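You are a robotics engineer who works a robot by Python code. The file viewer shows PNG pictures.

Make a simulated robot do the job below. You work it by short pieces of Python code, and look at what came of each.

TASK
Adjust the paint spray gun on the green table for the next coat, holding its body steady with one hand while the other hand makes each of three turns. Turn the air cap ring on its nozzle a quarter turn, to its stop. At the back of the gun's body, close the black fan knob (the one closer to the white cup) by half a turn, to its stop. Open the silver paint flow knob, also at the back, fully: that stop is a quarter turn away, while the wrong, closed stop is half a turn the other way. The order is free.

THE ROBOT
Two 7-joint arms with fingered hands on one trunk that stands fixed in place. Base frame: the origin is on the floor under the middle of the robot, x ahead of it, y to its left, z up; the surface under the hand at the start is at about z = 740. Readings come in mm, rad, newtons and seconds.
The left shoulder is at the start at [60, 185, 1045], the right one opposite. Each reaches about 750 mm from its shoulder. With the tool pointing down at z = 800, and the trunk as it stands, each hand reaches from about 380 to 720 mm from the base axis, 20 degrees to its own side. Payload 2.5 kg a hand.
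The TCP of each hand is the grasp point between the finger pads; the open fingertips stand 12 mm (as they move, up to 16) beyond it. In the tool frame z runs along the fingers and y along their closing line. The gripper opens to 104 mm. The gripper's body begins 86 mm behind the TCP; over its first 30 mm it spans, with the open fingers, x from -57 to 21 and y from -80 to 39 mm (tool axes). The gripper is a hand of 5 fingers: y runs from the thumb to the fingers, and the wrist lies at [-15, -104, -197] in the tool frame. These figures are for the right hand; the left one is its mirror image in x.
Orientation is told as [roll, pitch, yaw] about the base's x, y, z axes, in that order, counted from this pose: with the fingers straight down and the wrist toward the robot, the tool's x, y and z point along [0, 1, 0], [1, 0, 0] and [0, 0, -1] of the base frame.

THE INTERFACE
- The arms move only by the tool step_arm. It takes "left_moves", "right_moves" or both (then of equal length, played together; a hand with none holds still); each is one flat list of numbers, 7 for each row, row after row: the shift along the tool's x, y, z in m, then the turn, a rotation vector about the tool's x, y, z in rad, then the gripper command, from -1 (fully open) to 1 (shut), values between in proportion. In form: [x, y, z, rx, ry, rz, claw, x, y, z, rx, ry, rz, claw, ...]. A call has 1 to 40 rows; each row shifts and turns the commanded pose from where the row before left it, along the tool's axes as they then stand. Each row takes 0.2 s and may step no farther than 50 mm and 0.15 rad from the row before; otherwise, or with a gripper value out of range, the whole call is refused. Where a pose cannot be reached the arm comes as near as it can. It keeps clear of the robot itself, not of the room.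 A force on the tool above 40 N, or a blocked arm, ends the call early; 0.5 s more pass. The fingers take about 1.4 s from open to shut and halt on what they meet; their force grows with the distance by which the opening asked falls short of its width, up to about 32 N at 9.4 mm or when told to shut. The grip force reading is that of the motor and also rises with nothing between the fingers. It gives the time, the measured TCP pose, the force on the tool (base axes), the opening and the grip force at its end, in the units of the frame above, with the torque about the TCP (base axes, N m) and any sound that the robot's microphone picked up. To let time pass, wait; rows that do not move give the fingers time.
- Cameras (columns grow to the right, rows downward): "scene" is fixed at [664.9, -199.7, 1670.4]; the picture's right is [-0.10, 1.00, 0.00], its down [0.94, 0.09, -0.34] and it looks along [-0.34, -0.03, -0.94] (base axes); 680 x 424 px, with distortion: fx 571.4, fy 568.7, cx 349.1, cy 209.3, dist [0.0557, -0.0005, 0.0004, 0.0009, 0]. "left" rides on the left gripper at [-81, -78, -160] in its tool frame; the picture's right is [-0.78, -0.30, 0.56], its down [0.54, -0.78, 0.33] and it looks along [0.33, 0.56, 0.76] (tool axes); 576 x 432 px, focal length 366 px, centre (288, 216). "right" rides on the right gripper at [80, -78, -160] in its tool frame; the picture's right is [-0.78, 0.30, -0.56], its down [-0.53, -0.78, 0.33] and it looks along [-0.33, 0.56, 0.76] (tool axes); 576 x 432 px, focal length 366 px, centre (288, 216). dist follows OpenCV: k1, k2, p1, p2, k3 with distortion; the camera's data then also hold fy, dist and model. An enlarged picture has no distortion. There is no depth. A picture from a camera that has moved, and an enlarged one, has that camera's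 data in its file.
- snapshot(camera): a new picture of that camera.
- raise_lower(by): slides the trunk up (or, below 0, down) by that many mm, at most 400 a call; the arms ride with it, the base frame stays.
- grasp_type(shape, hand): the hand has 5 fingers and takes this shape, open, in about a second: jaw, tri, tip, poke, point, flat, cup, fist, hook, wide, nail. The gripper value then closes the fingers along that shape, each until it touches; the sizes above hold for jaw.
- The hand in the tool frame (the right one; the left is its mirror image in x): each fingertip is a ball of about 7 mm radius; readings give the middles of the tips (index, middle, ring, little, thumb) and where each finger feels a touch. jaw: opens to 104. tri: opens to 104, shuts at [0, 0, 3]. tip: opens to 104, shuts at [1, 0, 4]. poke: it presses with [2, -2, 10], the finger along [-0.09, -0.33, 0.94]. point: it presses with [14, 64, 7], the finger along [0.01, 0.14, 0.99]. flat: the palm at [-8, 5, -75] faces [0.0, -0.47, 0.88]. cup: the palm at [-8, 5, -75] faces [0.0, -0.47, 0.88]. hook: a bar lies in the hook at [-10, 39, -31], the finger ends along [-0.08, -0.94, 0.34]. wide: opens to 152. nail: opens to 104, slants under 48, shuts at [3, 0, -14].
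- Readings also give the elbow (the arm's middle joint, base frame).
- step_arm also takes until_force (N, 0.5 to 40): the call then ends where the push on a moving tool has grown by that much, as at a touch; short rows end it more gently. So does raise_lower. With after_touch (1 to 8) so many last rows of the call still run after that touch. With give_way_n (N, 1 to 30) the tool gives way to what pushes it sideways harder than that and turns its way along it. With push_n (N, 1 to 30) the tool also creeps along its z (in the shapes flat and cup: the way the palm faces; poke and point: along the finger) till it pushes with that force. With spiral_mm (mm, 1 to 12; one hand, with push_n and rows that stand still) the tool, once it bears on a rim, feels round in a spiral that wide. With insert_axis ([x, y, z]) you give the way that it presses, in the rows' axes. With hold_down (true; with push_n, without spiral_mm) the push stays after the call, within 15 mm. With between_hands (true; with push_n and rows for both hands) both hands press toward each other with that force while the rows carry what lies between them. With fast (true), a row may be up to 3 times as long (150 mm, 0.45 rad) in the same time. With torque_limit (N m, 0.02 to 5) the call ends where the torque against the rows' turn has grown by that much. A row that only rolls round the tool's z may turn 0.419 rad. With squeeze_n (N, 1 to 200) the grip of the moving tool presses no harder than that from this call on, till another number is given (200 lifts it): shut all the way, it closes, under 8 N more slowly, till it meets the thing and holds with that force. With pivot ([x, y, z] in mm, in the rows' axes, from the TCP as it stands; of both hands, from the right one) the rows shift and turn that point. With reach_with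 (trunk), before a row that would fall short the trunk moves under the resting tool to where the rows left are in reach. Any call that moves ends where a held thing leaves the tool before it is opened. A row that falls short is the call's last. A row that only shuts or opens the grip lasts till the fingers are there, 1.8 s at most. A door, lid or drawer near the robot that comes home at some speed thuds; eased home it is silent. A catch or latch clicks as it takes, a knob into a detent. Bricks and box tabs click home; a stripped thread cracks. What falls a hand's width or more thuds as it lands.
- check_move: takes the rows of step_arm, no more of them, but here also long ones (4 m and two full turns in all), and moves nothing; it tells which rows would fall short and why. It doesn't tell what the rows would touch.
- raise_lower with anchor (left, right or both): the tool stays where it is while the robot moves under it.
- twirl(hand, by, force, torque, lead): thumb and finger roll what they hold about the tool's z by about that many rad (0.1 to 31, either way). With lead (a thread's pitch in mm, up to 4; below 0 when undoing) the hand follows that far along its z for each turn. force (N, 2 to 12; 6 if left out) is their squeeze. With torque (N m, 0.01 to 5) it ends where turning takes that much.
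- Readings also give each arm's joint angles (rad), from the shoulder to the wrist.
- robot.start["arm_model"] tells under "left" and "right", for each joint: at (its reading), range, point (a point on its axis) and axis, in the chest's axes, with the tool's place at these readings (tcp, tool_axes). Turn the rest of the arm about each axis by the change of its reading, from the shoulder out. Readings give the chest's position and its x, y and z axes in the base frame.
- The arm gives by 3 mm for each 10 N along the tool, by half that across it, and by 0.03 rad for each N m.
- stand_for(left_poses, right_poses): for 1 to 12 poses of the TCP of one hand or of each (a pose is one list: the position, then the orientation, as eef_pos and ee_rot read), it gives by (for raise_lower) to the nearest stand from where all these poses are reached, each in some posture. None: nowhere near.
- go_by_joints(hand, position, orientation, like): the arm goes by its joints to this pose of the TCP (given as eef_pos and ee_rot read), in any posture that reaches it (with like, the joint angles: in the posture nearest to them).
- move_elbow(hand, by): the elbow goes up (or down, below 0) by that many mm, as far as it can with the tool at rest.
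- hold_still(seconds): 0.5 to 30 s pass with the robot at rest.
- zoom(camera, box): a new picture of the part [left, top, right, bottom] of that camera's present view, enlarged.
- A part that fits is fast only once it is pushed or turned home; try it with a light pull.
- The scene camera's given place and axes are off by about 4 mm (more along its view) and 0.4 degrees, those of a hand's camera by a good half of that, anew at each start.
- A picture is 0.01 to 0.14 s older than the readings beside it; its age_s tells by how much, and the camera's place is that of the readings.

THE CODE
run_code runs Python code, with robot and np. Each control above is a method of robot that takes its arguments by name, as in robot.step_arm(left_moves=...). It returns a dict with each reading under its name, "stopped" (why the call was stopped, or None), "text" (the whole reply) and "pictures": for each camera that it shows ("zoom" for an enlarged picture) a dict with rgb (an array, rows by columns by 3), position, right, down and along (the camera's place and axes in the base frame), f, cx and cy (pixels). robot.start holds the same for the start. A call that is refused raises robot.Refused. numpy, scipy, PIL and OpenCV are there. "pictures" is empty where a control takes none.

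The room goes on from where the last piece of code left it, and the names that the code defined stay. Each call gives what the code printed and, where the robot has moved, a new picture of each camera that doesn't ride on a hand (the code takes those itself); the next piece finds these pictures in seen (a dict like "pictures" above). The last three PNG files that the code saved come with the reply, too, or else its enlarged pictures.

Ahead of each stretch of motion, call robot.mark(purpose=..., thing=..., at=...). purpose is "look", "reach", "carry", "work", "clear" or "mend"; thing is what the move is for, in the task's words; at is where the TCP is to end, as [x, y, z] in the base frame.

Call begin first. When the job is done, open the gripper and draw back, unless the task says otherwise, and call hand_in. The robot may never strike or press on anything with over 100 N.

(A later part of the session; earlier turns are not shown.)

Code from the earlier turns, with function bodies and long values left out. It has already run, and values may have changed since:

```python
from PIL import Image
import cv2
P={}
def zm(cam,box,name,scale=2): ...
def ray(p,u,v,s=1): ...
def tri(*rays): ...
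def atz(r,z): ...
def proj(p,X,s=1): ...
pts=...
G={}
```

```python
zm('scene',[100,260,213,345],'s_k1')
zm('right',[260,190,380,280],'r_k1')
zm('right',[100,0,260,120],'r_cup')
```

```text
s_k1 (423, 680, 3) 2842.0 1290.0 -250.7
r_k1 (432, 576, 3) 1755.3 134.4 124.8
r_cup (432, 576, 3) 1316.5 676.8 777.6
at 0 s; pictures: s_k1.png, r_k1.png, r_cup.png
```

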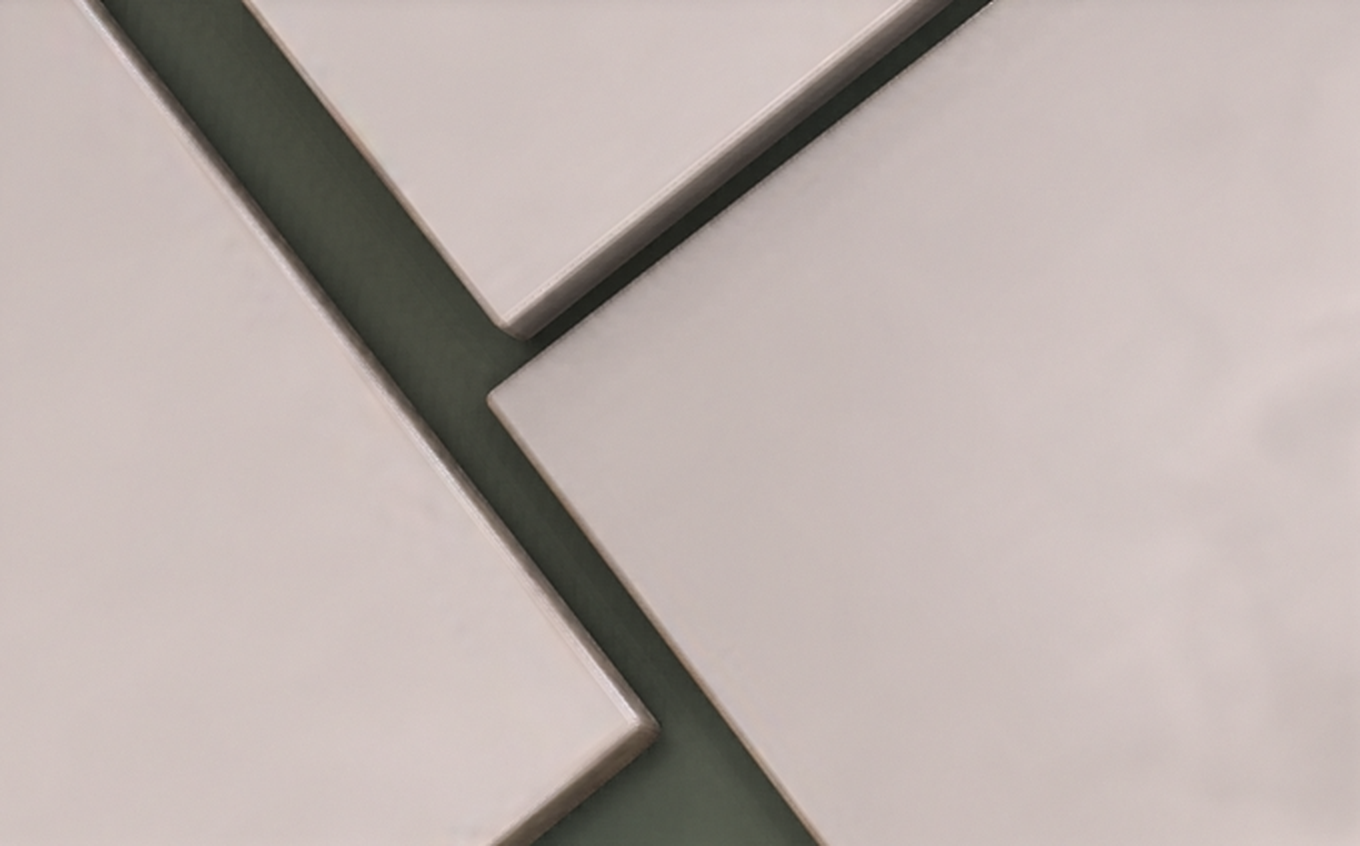

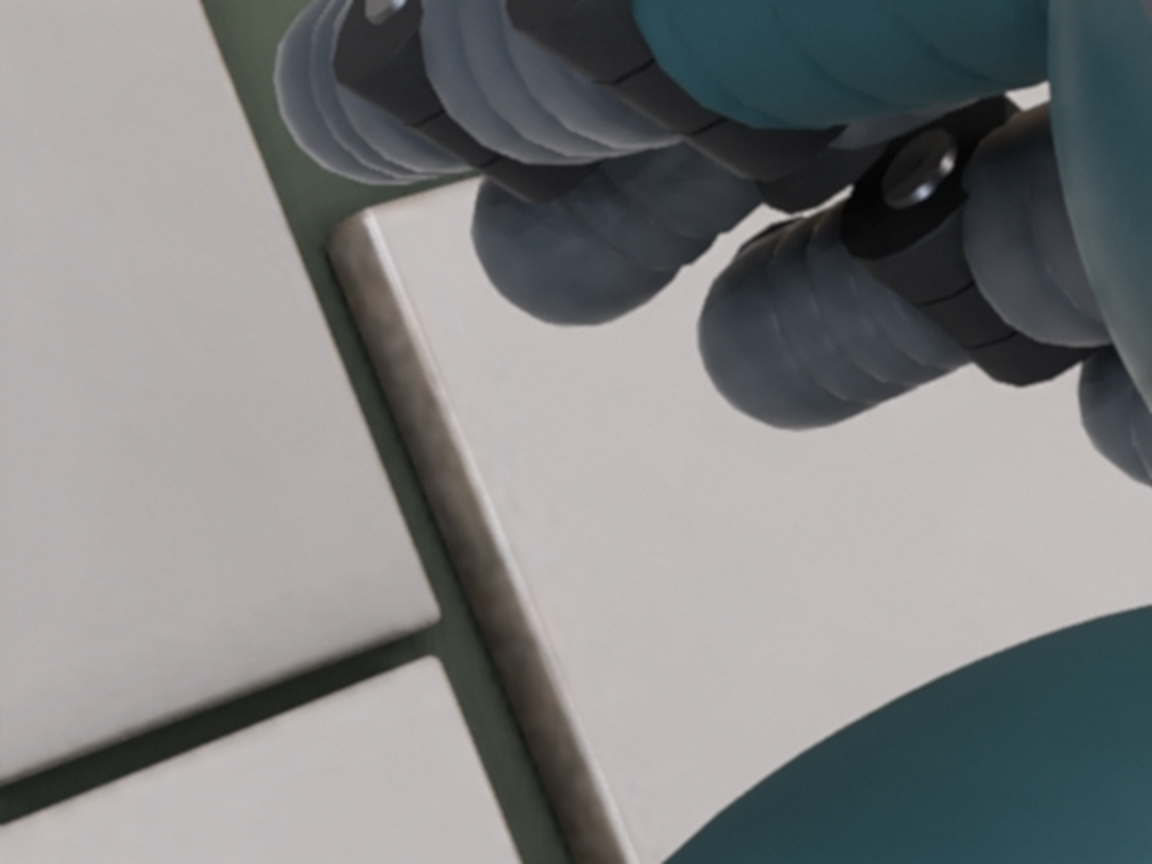

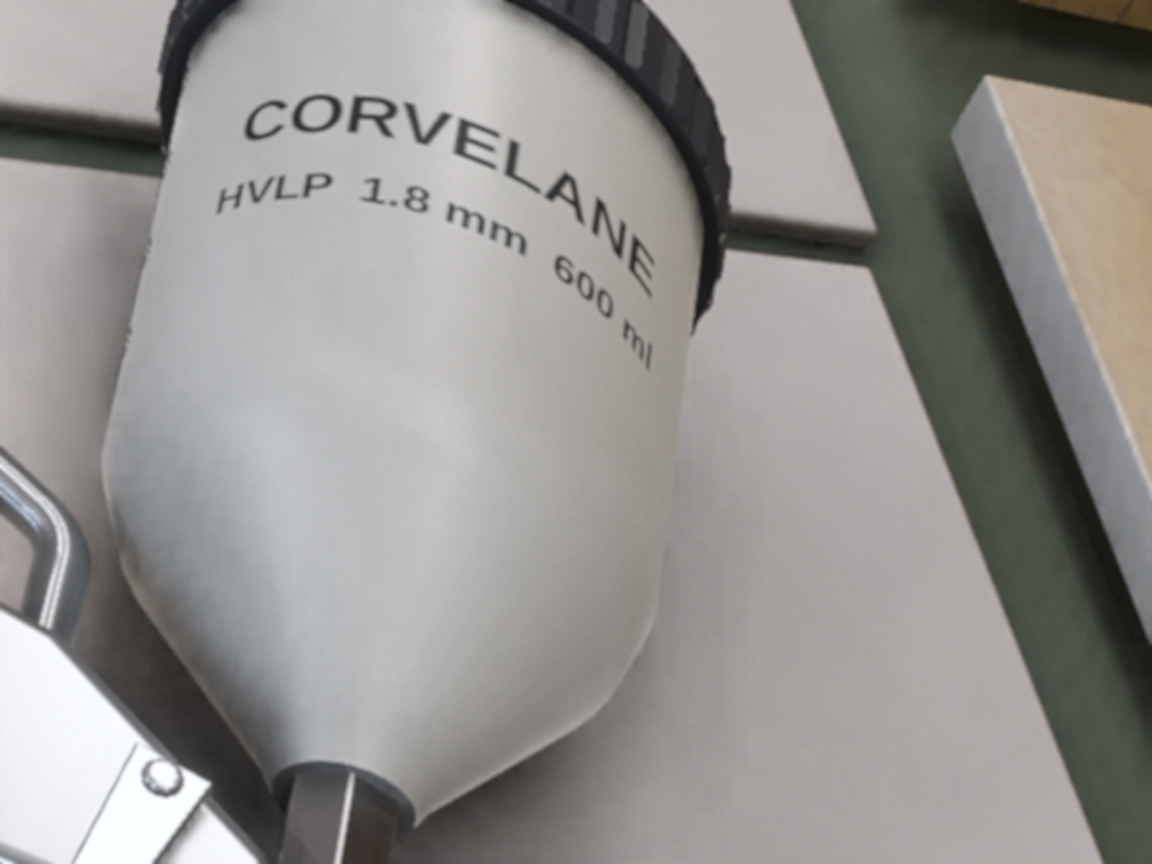

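```python
from scipy.spatial.transform import Rotation as Rot, Slerp
from scipy.optimize import least_squares
R0=np.array([[0,1,0],[1,0,0],[0,0,-1.]]).T
def rpy2R(r): return Rot.from_euler('xyz',r).as_matrix()@R0
def R2rpy(R): return Rot.from_matrix(R@R0.T).as_euler('xyz')
def rv(ax,a): ax=np.array(ax,float); return Rot.from_rotvec(ax/np.linalg.norm(ax)*a).as_matrix()
def unit(v): v=np.array(v,float); return v/np.linalg.norm(v)
D=np.pi/180
S=dict(robot.start)
def pose(h,s=None):
    s=s or S; return np.array(s[h+'_eef_pos'],float), rpy2R(s[h+'_ee_rot'])
AM=robot.start['arm_model']
def fk(h,q,s=None):
    s=s or S; m=AM[h]; R=np.eye(3); t=np.zeros(3); pts=[]
    for i in range(7):
        p=np.array(m['point'][i]); pts.append(R@p+t)
        Ri=rv(m['axis'][i],q[i]-m['at'][i]); t=t+R@(p-Ri@p); R=R@Ri
    C=np.array(s['chest axes']).T; c=np.array(s['chest position'])
    Rt=np.array(m['tool_axes']).T
    return C@(R@np.array(m['tcp'])+t)+c, C@R@Rt, [C@p+c for p in pts]
def ik(h,p,R,q0,dz=0,w=0.3):
    lo,hi=np.array(AM[h]['range']).T; q0=np.clip(q0,lo+.02,hi-.02)
    def f(q):
        a,b,_=fk(h,q); return np.r_[a+[0,0,dz]-p,300*Rot.from_matrix(b@R.T).as_rotvec(),w*(q-q0)]
    r=least_squares(f,q0,bounds=(lo+.01,hi-.01)); return r.x,np.linalg.norm(r.fun[:6])
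for h in('left','right'): print(fk(h,S[h+'_joint angles'])[0],pose(h)[0])
more={'k1':(('s_k1',490,398),('r_k1',438,615)),'k2':(('s_k1',503,320),('r_k1',436,657)),'k3':(('s_k1',638,716),('r_k1',370,212)),
'dot':(('s_cup',622,492),('r_cup',394,203)),'Lcorner':(('s_cup',577,563),('r_cup',508,175)),
'k4':(('s_l',708,520),('left0',944,798)),'k5':(('s_l',712,566),('left0',911,747))}
for k,v in more.items():
    X,e=tri(*[ray(P[n],u,w,2) for n,u,w in v]); G[k]=X; print(k,X,e)
for k,(n,u,w) in {'nearcorner':('s_l',243,38),'leftcorner':('s_l',708,520),'k1':('s_k1',490,398)}.items(): print(k,atz(ray(P[n],u,w,2),738))
```

```text
[525.434  26.853 981.867] [528.9  24.8 979.1]
[ 331.759 -407.399 1003.088] [ 334.4 -409.1 1000.6]
k1 [ 521.082 -559.969  743.81 ] [1.9, 1.9]
k2 [ 509.53  -557.49   751.864] [1.9, 1.9]
k3 [ 570.535 -521.296  753.182] [1.6, 1.6]
dot [ 609.847 -236.56   829.513] [0.6, 0.6]
Lcorner [ 625.317 -245.286  834.846] [0.9, 0.9]
k4 [455.478  16.035 727.408] [1.7, 1.7]
k5 [479.778  18.172 728.294] [1.6, 1.6]
nearcorner [ 202.705 -258.505  738.   ]
leftcorner [457.537  11.912 738.   ]
k1 [ 520.671 -560.18   738.   ]
at 0 s; pictures: none, as the robot has not moved
```

```python
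more={'ring':(('s_a',471,399),('r_c',778,633)),'silver':(('s_b',828,315),('r_b',429,489)),'black':(('s_b',795,500.5),('r_b',636,327))}
for k,v in more.items():
    X,e=tri(*[ray(P[n],u,w,2) for n,u,w in v]); G[k]=X; print(k,X,e)
a=unit(G['ring']-G['silver']); u=G['black']-G['silver']; u=unit(u-a*(u@a)); print(a,u)
u2=G['body_back_top']-G['body_back_bot']; u2=unit(u2-a*(u2@a)); print(u2)
u3=G['hook_end']-G['trigger_tip']; u3=unit(u3-a*(u3@a)); print(u3)
u=unit(u2+u3); n=np.cross(a,u); print(n)
GR=np.array([a,u,n]).T; GO=G['ring'].copy()
def g2w(v): return GO+GR@np.array(v,float)
def w2g(X): return GR.T@(np.array(X)-GO)
for k,v in G.items(): print(k,w2g(v))
def onplane(name,x,y,h=0):
    o,d=ray(P[name],x,y,2); t=(h-(o-GO)@GR[:,2])/(d@GR[:,2]); return w2g(o+t*d)
print('--')
for lab,args in {'near edge at trigger':('s_b',265,237,11),'near edge at handle':('s_b',485,217,11),'trigger yoke back':('s_b',262,200,13),'slope front':('s_b',85,385,10),'slope kink':('s_b',405,540,10),'back top':('s_b',703,548,10),'back bot':('s_b',703,212,10),
 'hook root':('s_b',430,575,0),'hook bend':('s_b',475,735,0),'hook low':('s_b',625,785,0),'handle front mid':('s_b',468,205,0),'handle front far':('s_b',505,10,0),
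 'cone1':('s_b',170,597,0),'cone2':('s_b',445,795,0),'ring front':('s_a',410,400,19),'ring back':('s_a',524,400,19),'ring t':('s_a',480,250,5),'ring b':('s_a',462,548,-5),
 'barrel back':('s_a',843,380,15),'barrel t':('s_a',700,283,3),'barrel b':('s_a',640,534,-3),'silver e':('s_b',935,315,0),'silver s':('s_b',730,312,4),'black e':('s_b',870,503,0),'black s':('s_b',724,498,4),
 'sil t':('s_b',830,242,1),'sil b':('s_b',826,388,-1),'bl t':('s_b',797,434,1),'bl b':('s_b',792,567,-1),
 'cup sh l':('s_cup',340,440,0),'cup sh r':('s_cup',727,335,0),'lid l':('s_cup',410,815,0),'lid r':('s_cup',848,682,0),'neck':('s_cup',470,160,0),'coupler':('s_c',695,245,0),'reg':('s_c',660,410,0),'handle end':('s_c',640,485,0)}.items():
    g=onplane(*args); print(lab,g,g2w(g))
```

```text
ring [ 504.342 -324.931  784.871] [0.2, 0.2]
silver [ 492.702 -184.292  772.679] [1.1, 1.1]
black [ 517.741 -186.484  775.837] [1.2, 1.2]
[ 0.082 -0.993  0.086] [0.99  0.092 0.111]
[0.991 0.091 0.101]
[0.995 0.087 0.057]
[-0.086  0.079  0.993]
pivot [-62.306  16.908  17.342]
horn_up_tip [18.666 -0.187 14.69 ]
horn_up_ctr [13.82  -0.246 15.   ]
horn_low_ctr [ 14.239  -0.717 -10.563]
body_back_top [-122.257   32.451   12.271]
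body_back_bot [-121.912   -8.576   11.361]
body_top_kink [-86.209  32.072  11.686]
hook_end [-129.55    53.661    1.089]
silver_end [-155.32    -0.206   -1.071]
black_end [-146.229   24.827    0.079]
handle_tl [-98.304 -12.066  11.244]
handle_tr [-117.882  -11.847   11.677]
trigger_tip [-48.905 -93.867   4.362]
board_corner [231.073 -10.476 -61.475]
board2_corner [197.265  47.025 -56.114]
k1 [231.209  -7.549 -60.782]
k2 [228.491 -18.162 -51.592]
k3 [197.682  45.736 -52.679]
dot [-75.23  116.15   42.229]
Lcorner [-64.836 131.154  45.503]
k4 [-347.505  -22.702  -25.935]
k5 [-347.553    1.686  -26.979]
ring [0. 0. 0.]
silver [-141.645    0.       0.   ]
black [-137.139   24.915    0.807]
--
near edge at trigger [-66.23   -4.578  11.   ] [ 493.407 -258.711  789.733]
near edge at handle [-94.626  -8.157  11.   ] [ 487.519 -230.835  787.006]
trigger yoke back [-65.638  -8.9    13.   ] [ 488.992 -259.526  791.429]
slope front [-43.831  15.288  10.   ] [ 515.058 -279.26   792.238]
slope kink [-85.108  34.092  10.   ] [ 530.336 -236.603  790.171]
back top [-123.141   34.044   10.   ] [ 527.163 -198.844  786.893]
back bot [-123.098  -10.038   10.   ] [ 483.398 -202.812  783.414]
hook root [-88.982  36.143  -0.   ] [ 532.916 -233.363  780.068]
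hook bend [-95.065  56.453   0.   ] [ 552.581 -225.516  781.149]
hook low [-114.239   62.289    0.   ] [ 556.8   -205.958  779.96 ]
handle front mid [-93.128 -12.869   0.   ] [ 483.912 -233.611  775.838]
handle front far [-97.651 -39.708   0.   ] [ 456.892 -231.509  773.328]
cone1 [-55.795  39.896   0.   ] [ 539.369 -265.98   783.221]
cone2 [-91.37   64.124   0.   ] [ 560.502 -228.501  782.074]
ring front [ 6.72   5.576 19.   ] [ 508.794 -329.607  804.76 ]
ring back [-7.605  5.122 19.   ] [ 507.166 -315.424  803.491]
ring t [ -0.393 -18.487   5.   ] [ 485.523 -325.792  788.342]
ring b [ 0.037 18.317 -5.   ] [ 522.962 -323.732  781.356]
barrel back [-47.881   0.117  15.   ] [ 499.231 -276.195  795.656]
barrel t [-29.018 -15.601   3.   ] [ 486.209 -297.271  784.12 ]
barrel b [-22.744  16.31   -3.   ] [ 518.925 -301.134  781.223]
silver e [-154.703   -0.024    0.   ] [ 491.605 -171.33   771.553]
silver s [-127.256    1.516    4.   ] [ 495.045 -198.129  778.01 ]
black e [-145.892   25.166    0.   ] [ 517.34  -177.835  774.302]
black s [-126.463   26.043    4.   ] [ 519.463 -196.732  780.016]
sil t [-140.788   -9.132    1.   ] [ 483.619 -185.878  773.024]
sil b [-140.374    9.901   -1.   ] [ 502.723 -184.752  772.578]
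bl t [-136.305   16.625    1.   ] [ 509.561 -188.035  775.445]
bl b [-135.806   33.568   -1.   ] [ 526.597 -187.18   774.841]
cup sh l [-15.375 100.276   0.   ] [ 602.642 -300.738  791.472]
cup sh r [-99.075  75.808  -0.   ] [ 571.47  -219.811  782.334]
lid l [-33.98  176.452   0.   ] [ 676.747 -275.484  795.89 ]
lid r [-125.926  148.418    0.   ] [ 641.356 -186.686  785.76 ]
neck [-41.004  38.544   0.   ] [ 539.243 -280.787  784.387]
coupler [-148.975 -202.926    0.   ] [ 290.616 -195.081  756.012]
reg [-137.175 -143.507    0.   ] [ 350.582 -201.507  761.723]
handle end [-130.714 -117.443   -0.   ] [ 376.992 -205.602  764.339]
at 0 s; pictures: none, as the robot has not moved
```

```python
def show(r,hs=('left','right')):
    print('t',r['t'],'stopped',r['stopped'])
    for h in hs:
        print(h,'pos',r[h+'_eef_pos'],'rot',r[h+'_ee_rot'],'F',r[h+'_wrist_force'],'T',r[h+'_torque'],'w',r[h+'_gripper_width'],'ff',r[h+'_finger_force'])
        print('   tips',r[h+'_fingertips'],'q',r[h+'_joint angles'])
    std={'stopped','text','t','pictures','chest position','chest axes','trunk travel left (down, up)'}
    for k,v in r.items():
        if k not in std and not any(k.endswith(e) for e in('_eef_pos','_ee_rot','_wrist_force','_torque','_gripper_width','_finger_force','_shape','_fingertips','_joint angles','_elbow')): print('  ',k,':',v)
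def upd(r):
    global S
    S={**S,**{k:v for k,v in r.items() if k!='pictures'}}; return r
robot.mark(purpose='reach',thing="spray gun's body",at=[508,-250,786])
r=upd(robot.grasp_type(shape='tip',hand='left'))
robot.mark(purpose='reach',thing="air cap ring",at=[504,-325,785])
r=upd(robot.grasp_type(shape='tip',hand='right'))
print(r['text'])
zm('scene',[480,200,680,400],'s_l2')
zm('scene',[110,40,300,200],'s_r2')
def snap(c,name,scale=2):
    q=robot.snapshot(camera=c)['pictures'][c]; P[name]=q
    im=Image.fromarray(q['rgb']); im.resize((im.width*scale,im.height*scale),Image.LANCZOS).save(name+'.png'); return q
q=snap('left','left1')
```

```text
t: 1.8
left_eef_pos: [529.0, 24.5, 978.8]
left_ee_rot: [0.002, 0.002, 0.002]
left_wrist_force: [-0.8, 1.2, -0.7]
left_torque: [-0.03, 0.02, 0.01]
left_gripper_width: 103.9
left_finger_force: 0.0
left_shape: tip
left_fingertips: [[-0.3, 57.3, 1.4], [8.8, -5.4, -46.6], [25.0, -7.4, -54.6], [35.8, -7.1, -62.1], [0.2, -59.4, 1.3]]
left_joint angles: [1.752, 0.351, -1.328, 1.506, 1.133, -1.609, 1.094]
left_elbow: [316.0, 258.2, 1096.5]
right_eef_pos: [334.4, -409.3, 1001.0]
right_ee_rot: [0.001, 0.002, 0.001]
right_wrist_force: [-0.3, -0.2, -1.1]
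right_torque: [0.03, 0.01, 0.03]
right_gripper_width: 103.3
right_finger_force: 0.1
right_shape: tip
right_fingertips: [[1.6, 57.8, 2.6], [-8.4, -3.1, -43.0], [-24.6, -8.0, -49.8], [-36.3, -8.3, -54.5], [0.3, -59.3, 2.4]]
right_joint angles: [0.094, 1.319, 0.819, 1.943, 1.457, -1.88, 0.194]
right_elbow: [79.0, -448.7, 994.4]
trunk travel left (down, up): [-600.0, 250.0]
chest position: [3.5, -1.9, 1045.3]
chest axes: [[1.0, 0.0, -0.0032], [0.0, 1.0, 0.0018], [0.0032, -0.0018, 1.0]]
s_l2 (423, 680, 3) 1215.2 -58.9 19.8
s_r2 (423, 680, 3) 1512.8 718.5 448.0
at 2 s; pictures: scene, s_l2.png, s_r2.png, left1.png
```

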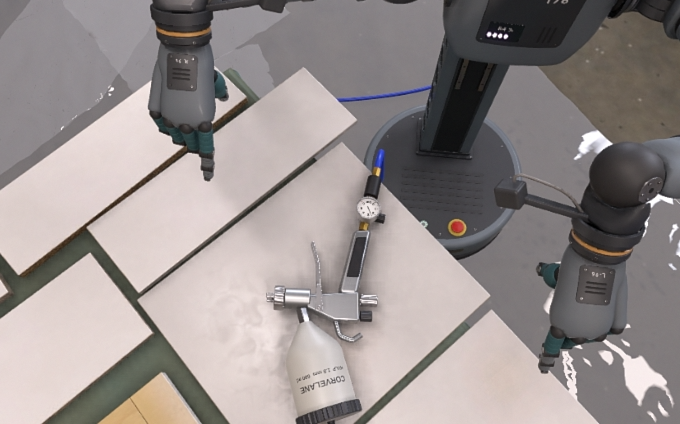

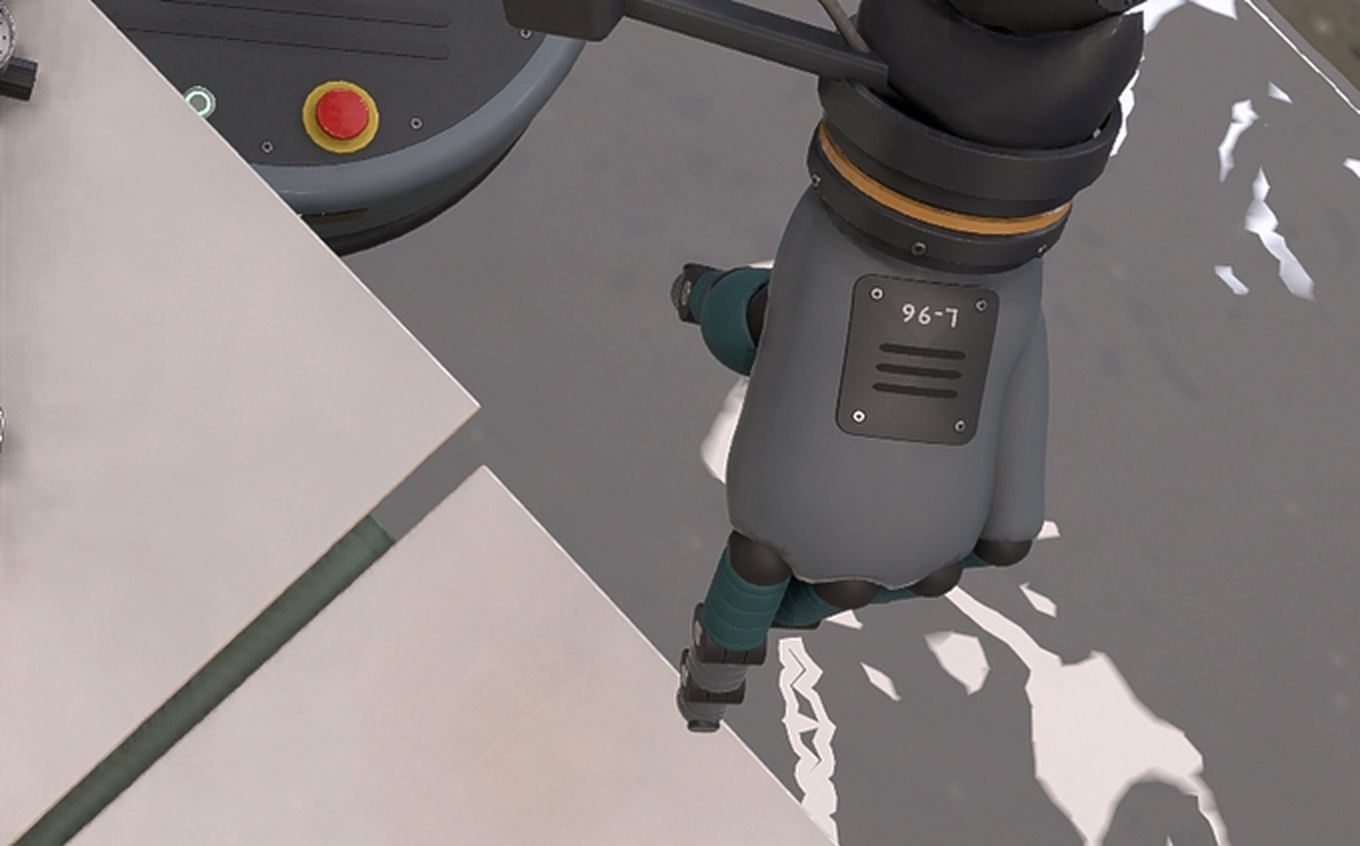

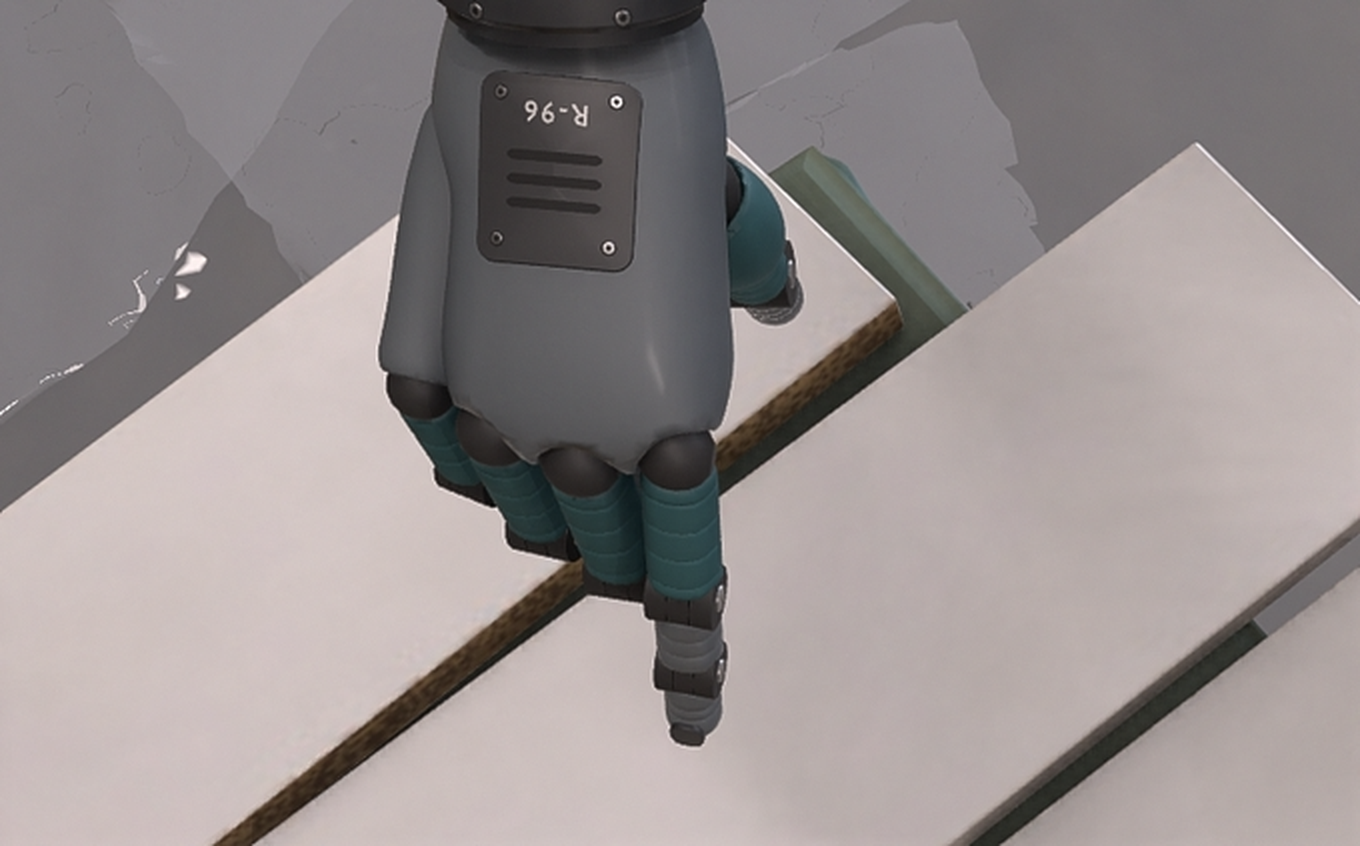

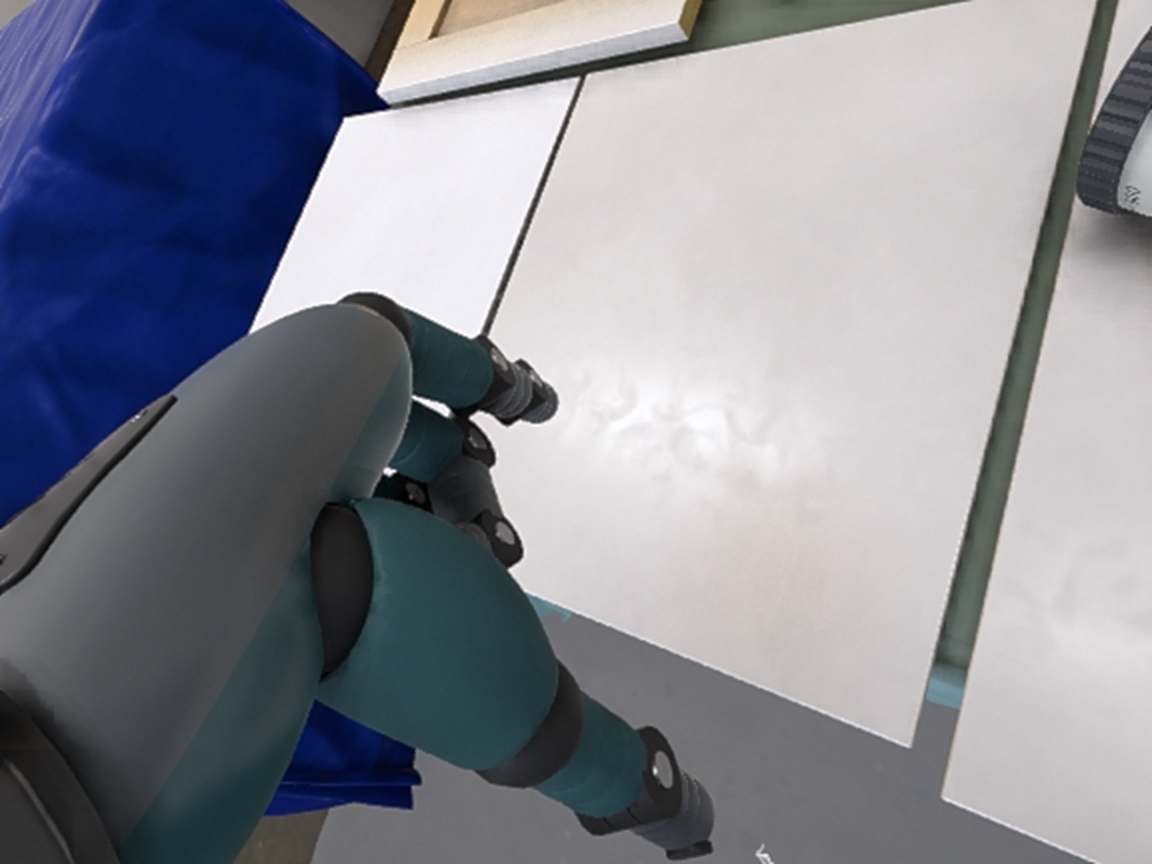

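```python
def tool_at_x(name,h,u,v,x,s=None):
    p,R=pose(h,s); o,d=ray(P[name],u,v,2); o=R.T@(o-p); d=R.T@d; return o+d*(x-o[0])/d[0]
for lab,(u_,v_,x_) in {'mid PIP':(478,441,2),'mid DIP':(504,533,2),'idx PIP':(497,360,-12),'idx DIP':(533,382,-9),'idx tip':(538,403,-1),'ring PIP':(413,492,20),'thumb IP':(661,768,-10),'thumb tip':(683,822,0),'idx MCP':(368,320,-8)}.items():
    print(lab,tool_at_x('left1','left',u_,v_,x_))
# tool frames in gun frame: base: x=-a (toward back), y=u, z=-n
TG=np.array([[-1,0,0],[0,1,0],[0,0,-1.]]).T
def gunR(alpha=0,yaw=0,roll=0):
    # alpha>0: wrist leans to the nozzle; yaw: tool y turned toward the nozzle; roll: about barrel axis, >0 wrist away from robot
    return GR@rv([1,0,0],-roll*D)@rv([0,0,1],-yaw*D)@rv([0,1,0],alpha*D)@TG
print(np.linalg.det(GR),gunR(20)[:,2],gunR(0,15)[:,1],gunR(0,0,30)[:,2])
qL=np.array(S['left_joint angles']);qR=np.array(S['right_joint angles'])
for dz in (0,-60):
  for al in(-10,-20):
    for yw in (10,20):
        q,e=ik('left',g2w([-76,11,8]),gunR(al,yw),qL,dz); print('L',dz,al,yw,q,round(e,1),fk('left',q)[2][3],fk('left',q)[2][5])
for al in(10,20,30):
    for ro in(-60,-45,0,30,45):
        q,e=ik('right',g2w([0,0,0]),gunR(al,0,ro),qR); print('R',al,ro,q,round(e,1),fk('right',q)[2][3],fk('right',q)[2][5])
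```

```text
mid PIP [  2.     28.089 -34.857]
mid DIP [  2.      1.095 -34.94 ]
idx PIP [-12.     43.371 -37.962]
idx DIP [ -9.     49.344 -16.462]
idx tip [-1.    54.527 -1.587]
ring PIP [ 20.     21.564 -41.397]
thumb IP [-10.    -55.818 -22.92 ]
thumb tip [  0.    -63.659  -1.512]
idx MCP [ -8.     35.347 -77.946]
1.0000000000000002 [ 0.053  0.265 -0.963] [ 0.98  -0.171  0.099] [-0.422 -0.113 -0.9  ]
L 0 -10 10 [ 1.331 -0.391 -1.571  0.858  0.668 -1.052  1.454] 2.7 [295.095  63.56  987.756] [ 391.762 -172.092  964.114]
L 0 -10 20 [ 1.336 -0.35  -1.566  0.868  0.749 -0.942  1.253] 0.0 [300.133  73.692 988.06 ] [ 404.348 -158.683  964.055]
L 0 -20 10 [ 1.266 -0.27  -1.523  1.001  0.596 -0.946  1.546] 0.0 [303.513  93.777 969.722] [ 396.684 -143.693  950.686]
L 0 -20 20 [ 1.264 -0.233 -1.494  0.982  0.719 -0.828  1.286] 0.0 [306.577 103.293 968.771] [ 413.871 -128.236  950.942]
L -60 -10 10 [ 1.476 -0.391 -1.519  0.895  0.792 -1.141  1.413] 0.0 [ 301.124   63.735 1023.388] [ 392.723 -175.104 1024.355]
L -60 -10 20 [ 1.462 -0.333 -1.495  0.933  0.844 -1.048  1.217] 0.0 [ 307.458   78.025 1019.832] [ 404.348 -158.681 1024.054]
L -60 -20 10 [ 1.393 -0.255 -1.462  1.073  0.706 -1.051  1.512] 0.0 [ 312.701   97.78  1002.102] [ 396.684 -143.691 1010.685]
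L -60 -20 20 [ 1.385 -0.217 -1.435  1.056  0.818 -0.941  1.264] 0.0 [ 315.559  107.674 1000.114] [ 413.871 -128.235 1010.941]
R 10 -60 [ 0.201 -0.013  0.885  1.507  1.596 -1.124 -1.614] 0.0 [ 126.423 -196.899  783.085] [ 291.199 -392.481  777.162]
R 10 -45 [ 0.026  0.211  0.586  1.707  1.387 -0.835 -1.107] 0.0 [  83.595 -252.226  784.1  ] [ 295.112 -387.259  833.74 ]
R 10 0 [ 0.388  0.73   0.028  1.667  0.852 -1.325 -0.002] 0.0 [ 154.489 -365.414  866.872] [ 388.064 -367.723  971.145]
R 10 30 [ 0.926  0.579 -0.255  1.098  0.685 -1.769 -0.041] 0.0 [ 254.433 -328.544  923.129] [ 494.813 -355.842 1006.238]
R 10 45 [ 1.264  0.406 -0.333  0.452  0.477 -1.764 -0.193] 0.0 [ 304.735 -285.557  987.523] [ 551.467 -351.511 1001.946]
R 20 -60 [ 0.261  0.102  0.89   1.344  1.633 -1.275 -1.547] 0.0 [ 141.069 -227.902  790.544] [ 304.17  -424.364  775.076]
R 20 -45 [ 0.133  0.237  0.668  1.551  1.479 -1.06  -1.133] 0.0 [ 110.089 -260.302  790.099] [ 306.486 -419.486  829.172]
R 20 0 [ 0.402  0.712  0.105  1.543  1.016 -1.334 -0.079] 0.0 [ 157.802 -363.031  866.262] [ 391.72  -400.92   962.611]
R 20 30 [ 0.936  0.589 -0.175  0.993  0.77  -1.753 -0.037] 0.0 [ 254.014 -332.088  926.732] [ 492.671 -389.433  998.77 ]
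R 20 45 [ 1.394  0.411 -0.297  0.153  0.523 -1.656 -0.218] 1.7 [ 309.362 -287.583 1019.975] [ 544.95  -384.422  996.417]
R 30 -60 [ 0.343  0.22   0.88   1.129  1.666 -1.427 -1.517] 0.0 [ 159.475 -258.908  804.553] [ 321.882 -453.584  770.435]
R 30 -45 [ 0.239  0.293  0.708  1.354  1.551 -1.246 -1.148] 0.0 [ 135.224 -275.334  801.388] [ 321.836 -449.217  820.85 ]
R 30 0 [ 0.435  0.683  0.176  1.397  1.15  -1.37  -0.161] 0.0 [ 165.192 -358.115  865.627] [ 395.644 -432.091  948.428]
R 30 30 [ 0.946  0.597 -0.096  0.877  0.846 -1.737 -0.039] 0.0 [ 253.654 -335.284  930.203] [ 488.016 -421.182  986.164]
R 30 45 [ 1.38   0.491 -0.591  0.152  0.962 -1.652 -0.147] 6.8 [ 302.166 -302.519 1015.469] [ 530.895 -413.564  987.399]
at 2 s; pictures: none, as the robot has not moved
```

```python
from scipy.interpolate import CubicSpline, PchipInterpolator
from scipy.spatial.transform import RotationSpline
def claw(w): return float(np.clip(1-2*w/104,-1,1))
def torows(p0,R0_,seq):
    rows=[];p,R=p0,R0_
    for p1,R1,c in seq:
        rows+=list(R.T@(p1-p)/1000)+list(Rot.from_matrix(R.T@R1).as_rotvec())+[c]; p,R=p1,R1
    return [float(x) for x in rows]
def path(h,wps,N,c0,ease=True):
    # wps: list of (p,R,claw); smooth curve through them in N rows
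    p0,Rs=pose(h); ps=[p0]+[np.array(w[0],float) for w in wps]; Rs=[Rs]+[w[1] for w in wps]; cs=[c0]+[w[2] for w in wps]
    d=[max(np.linalg.norm(ps[i+1]-ps[i])/50,Rot.from_matrix(Rs[i].T@Rs[i+1]).magnitude()/.15,1e-3) for i in range(len(wps))]
    t=np.r_[0,np.cumsum(d)]/sum(d); s=np.arange(1,N+1)/N
    if ease: s=0.45*s+0.55*(3*s*s-2*s**3)
    s=np.clip(s,0,1)
    pp=PchipInterpolator(t,np.array(ps))(s); rr=Slerp(t,Rot.from_matrix(Rs))(np.clip(s,0,t[-1])).as_matrix(); cc=np.interp(s,t,cs)
    return [(pp[i],rr[i],float(cc[i])) for i in range(N)]
def rows(h,seq): return torows(*pose(h),seq)
def mx(r): a=np.array(r).reshape(-1,7); return np.linalg.norm(a[:,:3],axis=1).max(),np.linalg.norm(a[:,3:6],axis=1).max()
RL=gunR(-20,10); pL=g2w([-77.5,11.5,5])-3*RL[:,2]
RRg=gunR(15,0,0); pR=g2w([0,0,0])-3*RRg[:,2]
sl=path('left',[(pL-110*RL[:,2]+[0,50,0],RL,claw(52)),(pL-45*RL[:,2],RL,claw(46))],12,-1)
sr=path('right',[(pR-120*RRg[:,2]+[-25,-15,0],RRg,claw(60)),(pR-55*RRg[:,2],RRg,claw(52))],12,-1)
l,r_=rows('left',sl),rows('right',sr); print(mx(l),mx(r_))
print(robot.check_move(left_moves=l,right_moves=r_)['text'])
print('cams',pL+RL@[-81,-78,-160],[pR+gunR(15,0,ro)@[80,-78,-160] for ro in(-35,0,35)])
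print('hover',pL-45*RL[:,2]+RL@[-81,-78,-160],pR-55*RRg[:,2]+RRg@[80,-78,-160])
print([atz(ray(P['scene0'],x,y),750) for x,y in((305,68),(357,120),(228,70))])
```

```text
(np.float64(0.03108929852378585), np.float64(0.06997364979705971)) (np.float64(0.02579475663534324), np.float64(0.03241330615125535))
every row is in reach
left fingertips at the last pose, as now bent (base frame): [[562.0, -232.0, 833.0], [500.0, -198.0, 868.0], [498.0, -180.0, 869.0], [498.0, -167.0, 870.0], [445.0, -222.0, 822.0]]
right fingertips at the last pose, as now bent (base frame): [[558.0, -328.0, 844.0], [495.0, -352.0, 883.0], [492.0, -369.0, 887.0], [491.0, -381.0, 890.0], [442.0, -340.0, 836.0]]
cams [ 414.138 -245.899  957.92 ] [array([ 329.452, -296.699,  869.88 ]), array([ 408.67 , -282.97 ,  952.618]), array([ 521.359, -271.735,  974.632])]
hover [ 411.904 -227.272  998.823] [ 405.265 -292.908 1006.606]
[array([  61.1  , -341.623,  750.   ]), array([ 161.114, -234.423,  750.   ]), array([  79.906, -484.034,  750.   ])]
at 2 s; pictures: scene
```

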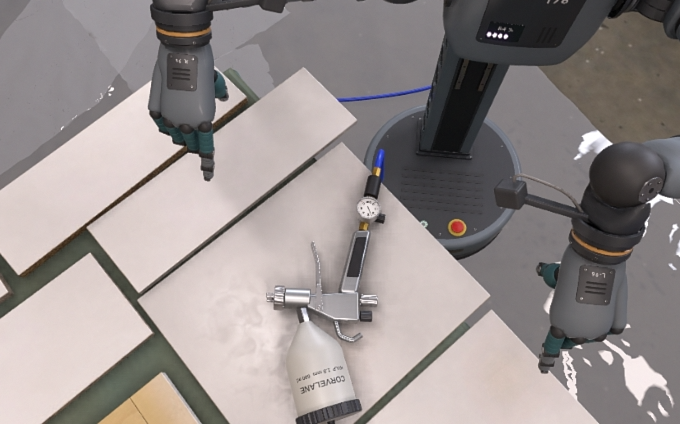

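```python
RL=gunR(-25,10); pL=g2w([-77,11.5,5])-3*RL[:,2]
RRg=gunR(25,0,0); pR=g2w([0,0,0])-5*RRg[:,2]
sl=path('left',[(pL-110*RL[:,2]+[0,50,0],RL,claw(52)),(pL-45*RL[:,2],RL,claw(46))],12,-1)
sr=path('right',[(pR-120*RRg[:,2]+[-25,-5,0],RRg,claw(60)),(pR-50*RRg[:,2],RRg,claw(52))],12,-1)
l,r_=rows('left',sl),rows('right',sr); print(mx(l),mx(r_))
t=robot.check_move(left_moves=l,right_moves=r_)['text']; print(t.split('\n')[0])
if t.startswith('every row'):
    robot.mark(purpose='reach',thing="spray gun's body and air cap ring",at=[float(x) for x in pL])
    r=upd(robot.step_arm(left_moves=l,right_moves=r_)); show(r)
    print(sl[-1][0],R2rpy(RL),sr[-1][0],R2rpy(RRg),r['left_elbow'],r['right_elbow'],r['chest position'])
    SH1=dict(S)
    q=snap('left','left2');q=snap('right','right2'); zm('scene',[200,200,440,380],'s_h1')
```

```text
(np.float64(0.03087210217455925), np.float64(0.08466440777749547)) (np.float64(0.02607901015086466), np.float64(0.05660623812941292))
every row is in reach
t 5.3 stopped None
left pos [506.1, -223.6, 828.2] rot [-0.512, -0.092, -0.086] F [-0.7, -0.4, -0.3] T [-0.01, -0.03, -0.01] w 45.5 ff 0.1
   tips [[-0.3, 30.2, 3.7], [8.8, -5.4, -46.6], [25.0, -7.4, -54.6], [35.8, -7.1, -62.1], [0.0, -31.0, 3.2]] q [1.353, -0.079, -1.517, 1.292, 0.656, -0.972, 1.648]
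right pos [503.3, -346.2, 837.5] rot [0.348, -0.077, 0.084] F [-0.6, -0.9, -0.6] T [0.01, -0.05, 0.01] w 51.8 ff 0.0
   tips [[-0.4, 32.9, 4.5], [-8.5, -3.3, -46.9], [-25.5, -7.3, -54.3], [-36.1, -8.4, -62.4], [0.2, -34.2, 3.3]] q [-0.853, 1.925, 0.476, 1.48, 2.445, -0.518, -0.316]
   left joints allow a turn about the tool's z of : [0.698, -0.698]
   right joints allow a turn about the tool's z of : [0.698, -0.349]
[ 507.111 -223.475  825.881] [-0.508 -0.093 -0.085] [ 501.959 -344.074  836.377] [ 0.35  -0.079  0.089] [323.5, 144.2, 986.7] [148.1, -434.9, 1098.0] [3.6, -2.0, 1044.5]
s_h1 (423, 680, 3) 1344.7 408.1 21.9
at 5 s; pictures: scene, left2.png, right2.png, s_h1.png
```

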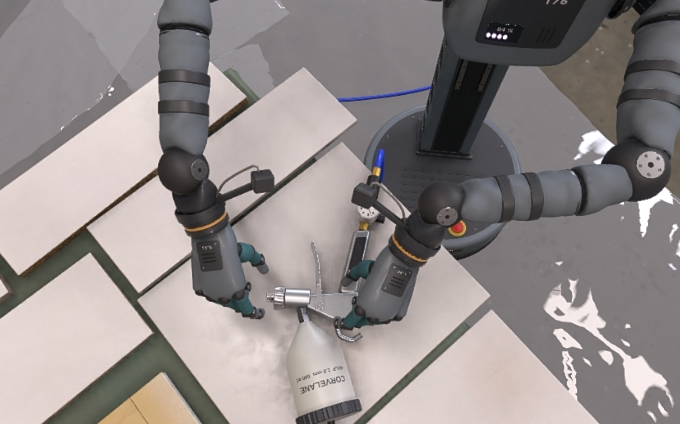

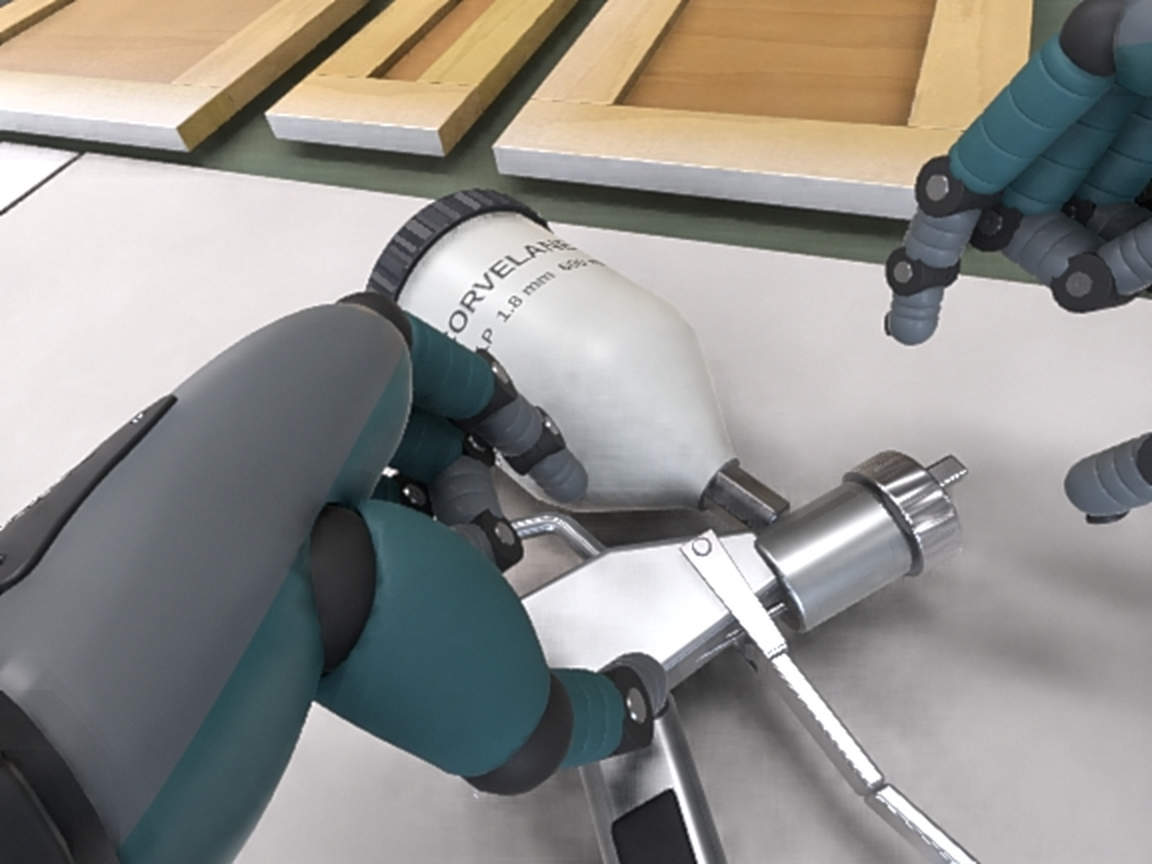

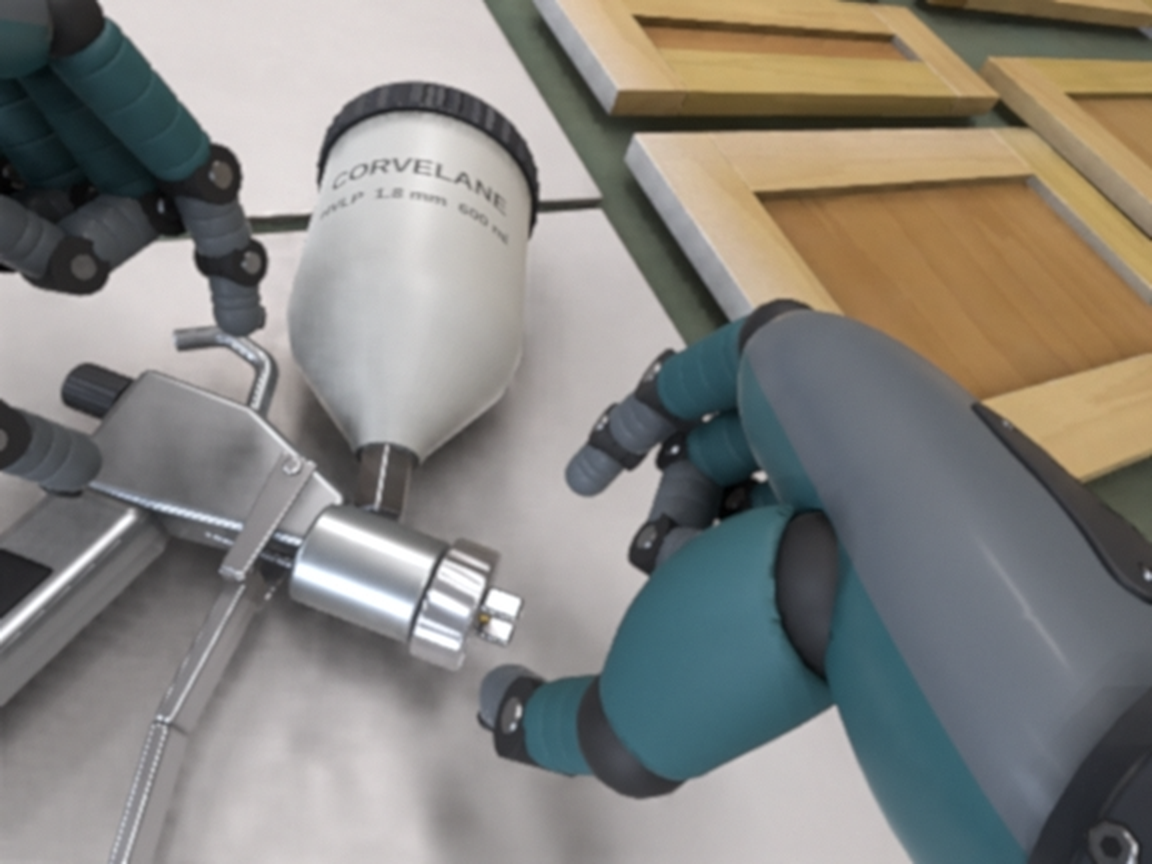

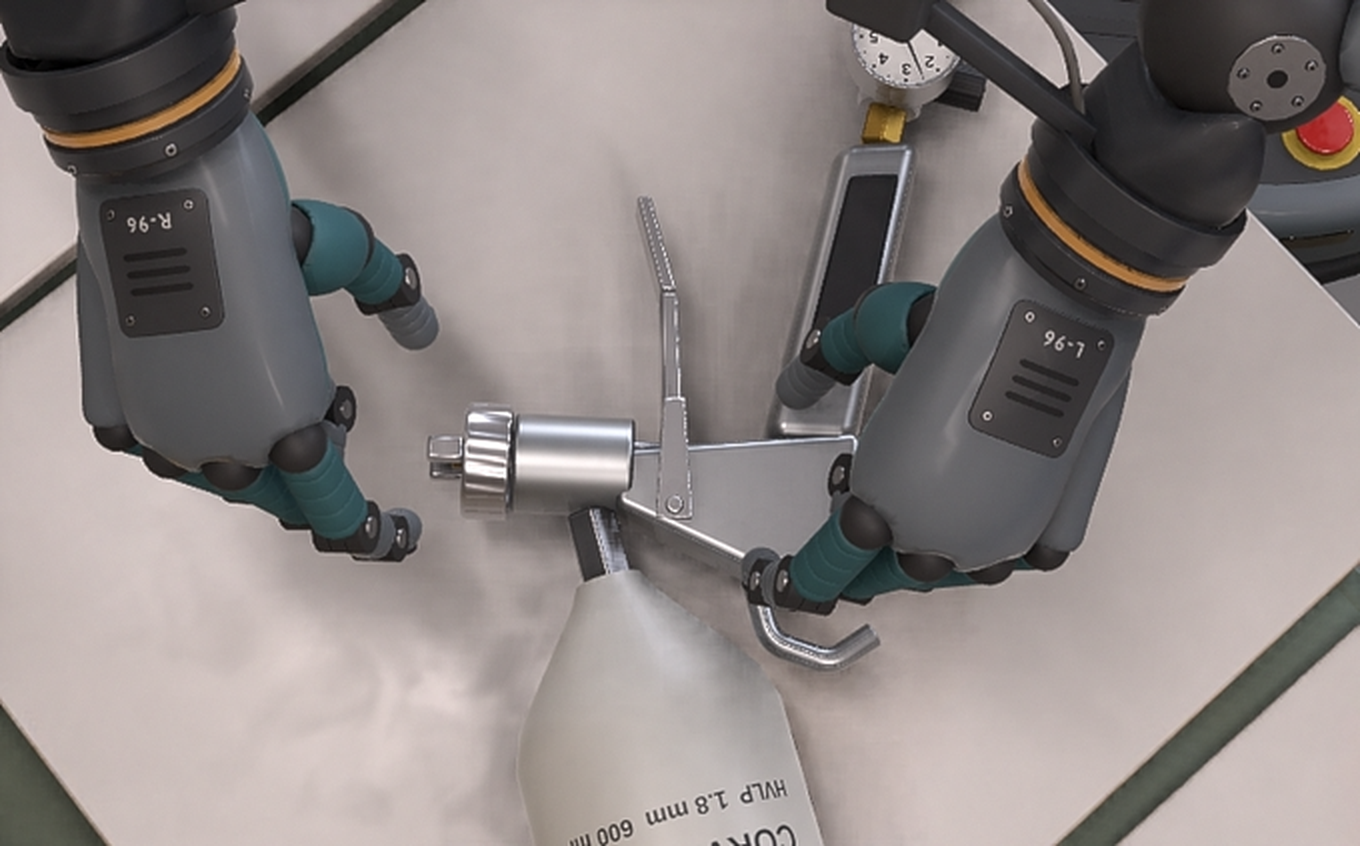

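```python
zm('left',[240,130,576,382],'l2a')
zm('right',[0,130,336,382],'r2a')
zm('scene',[240,245,385,335],'s_h2')
```

```text
l2a (432, 576, 3) 626.9 82.3 147.4
r2a (432, 576, 3) 626.9 493.7 147.4
s_h2 (423, 680, 3) 2684.0 511.3 -168.3
at 5 s; pictures: l2a.png, r2a.png, s_h2.png
```

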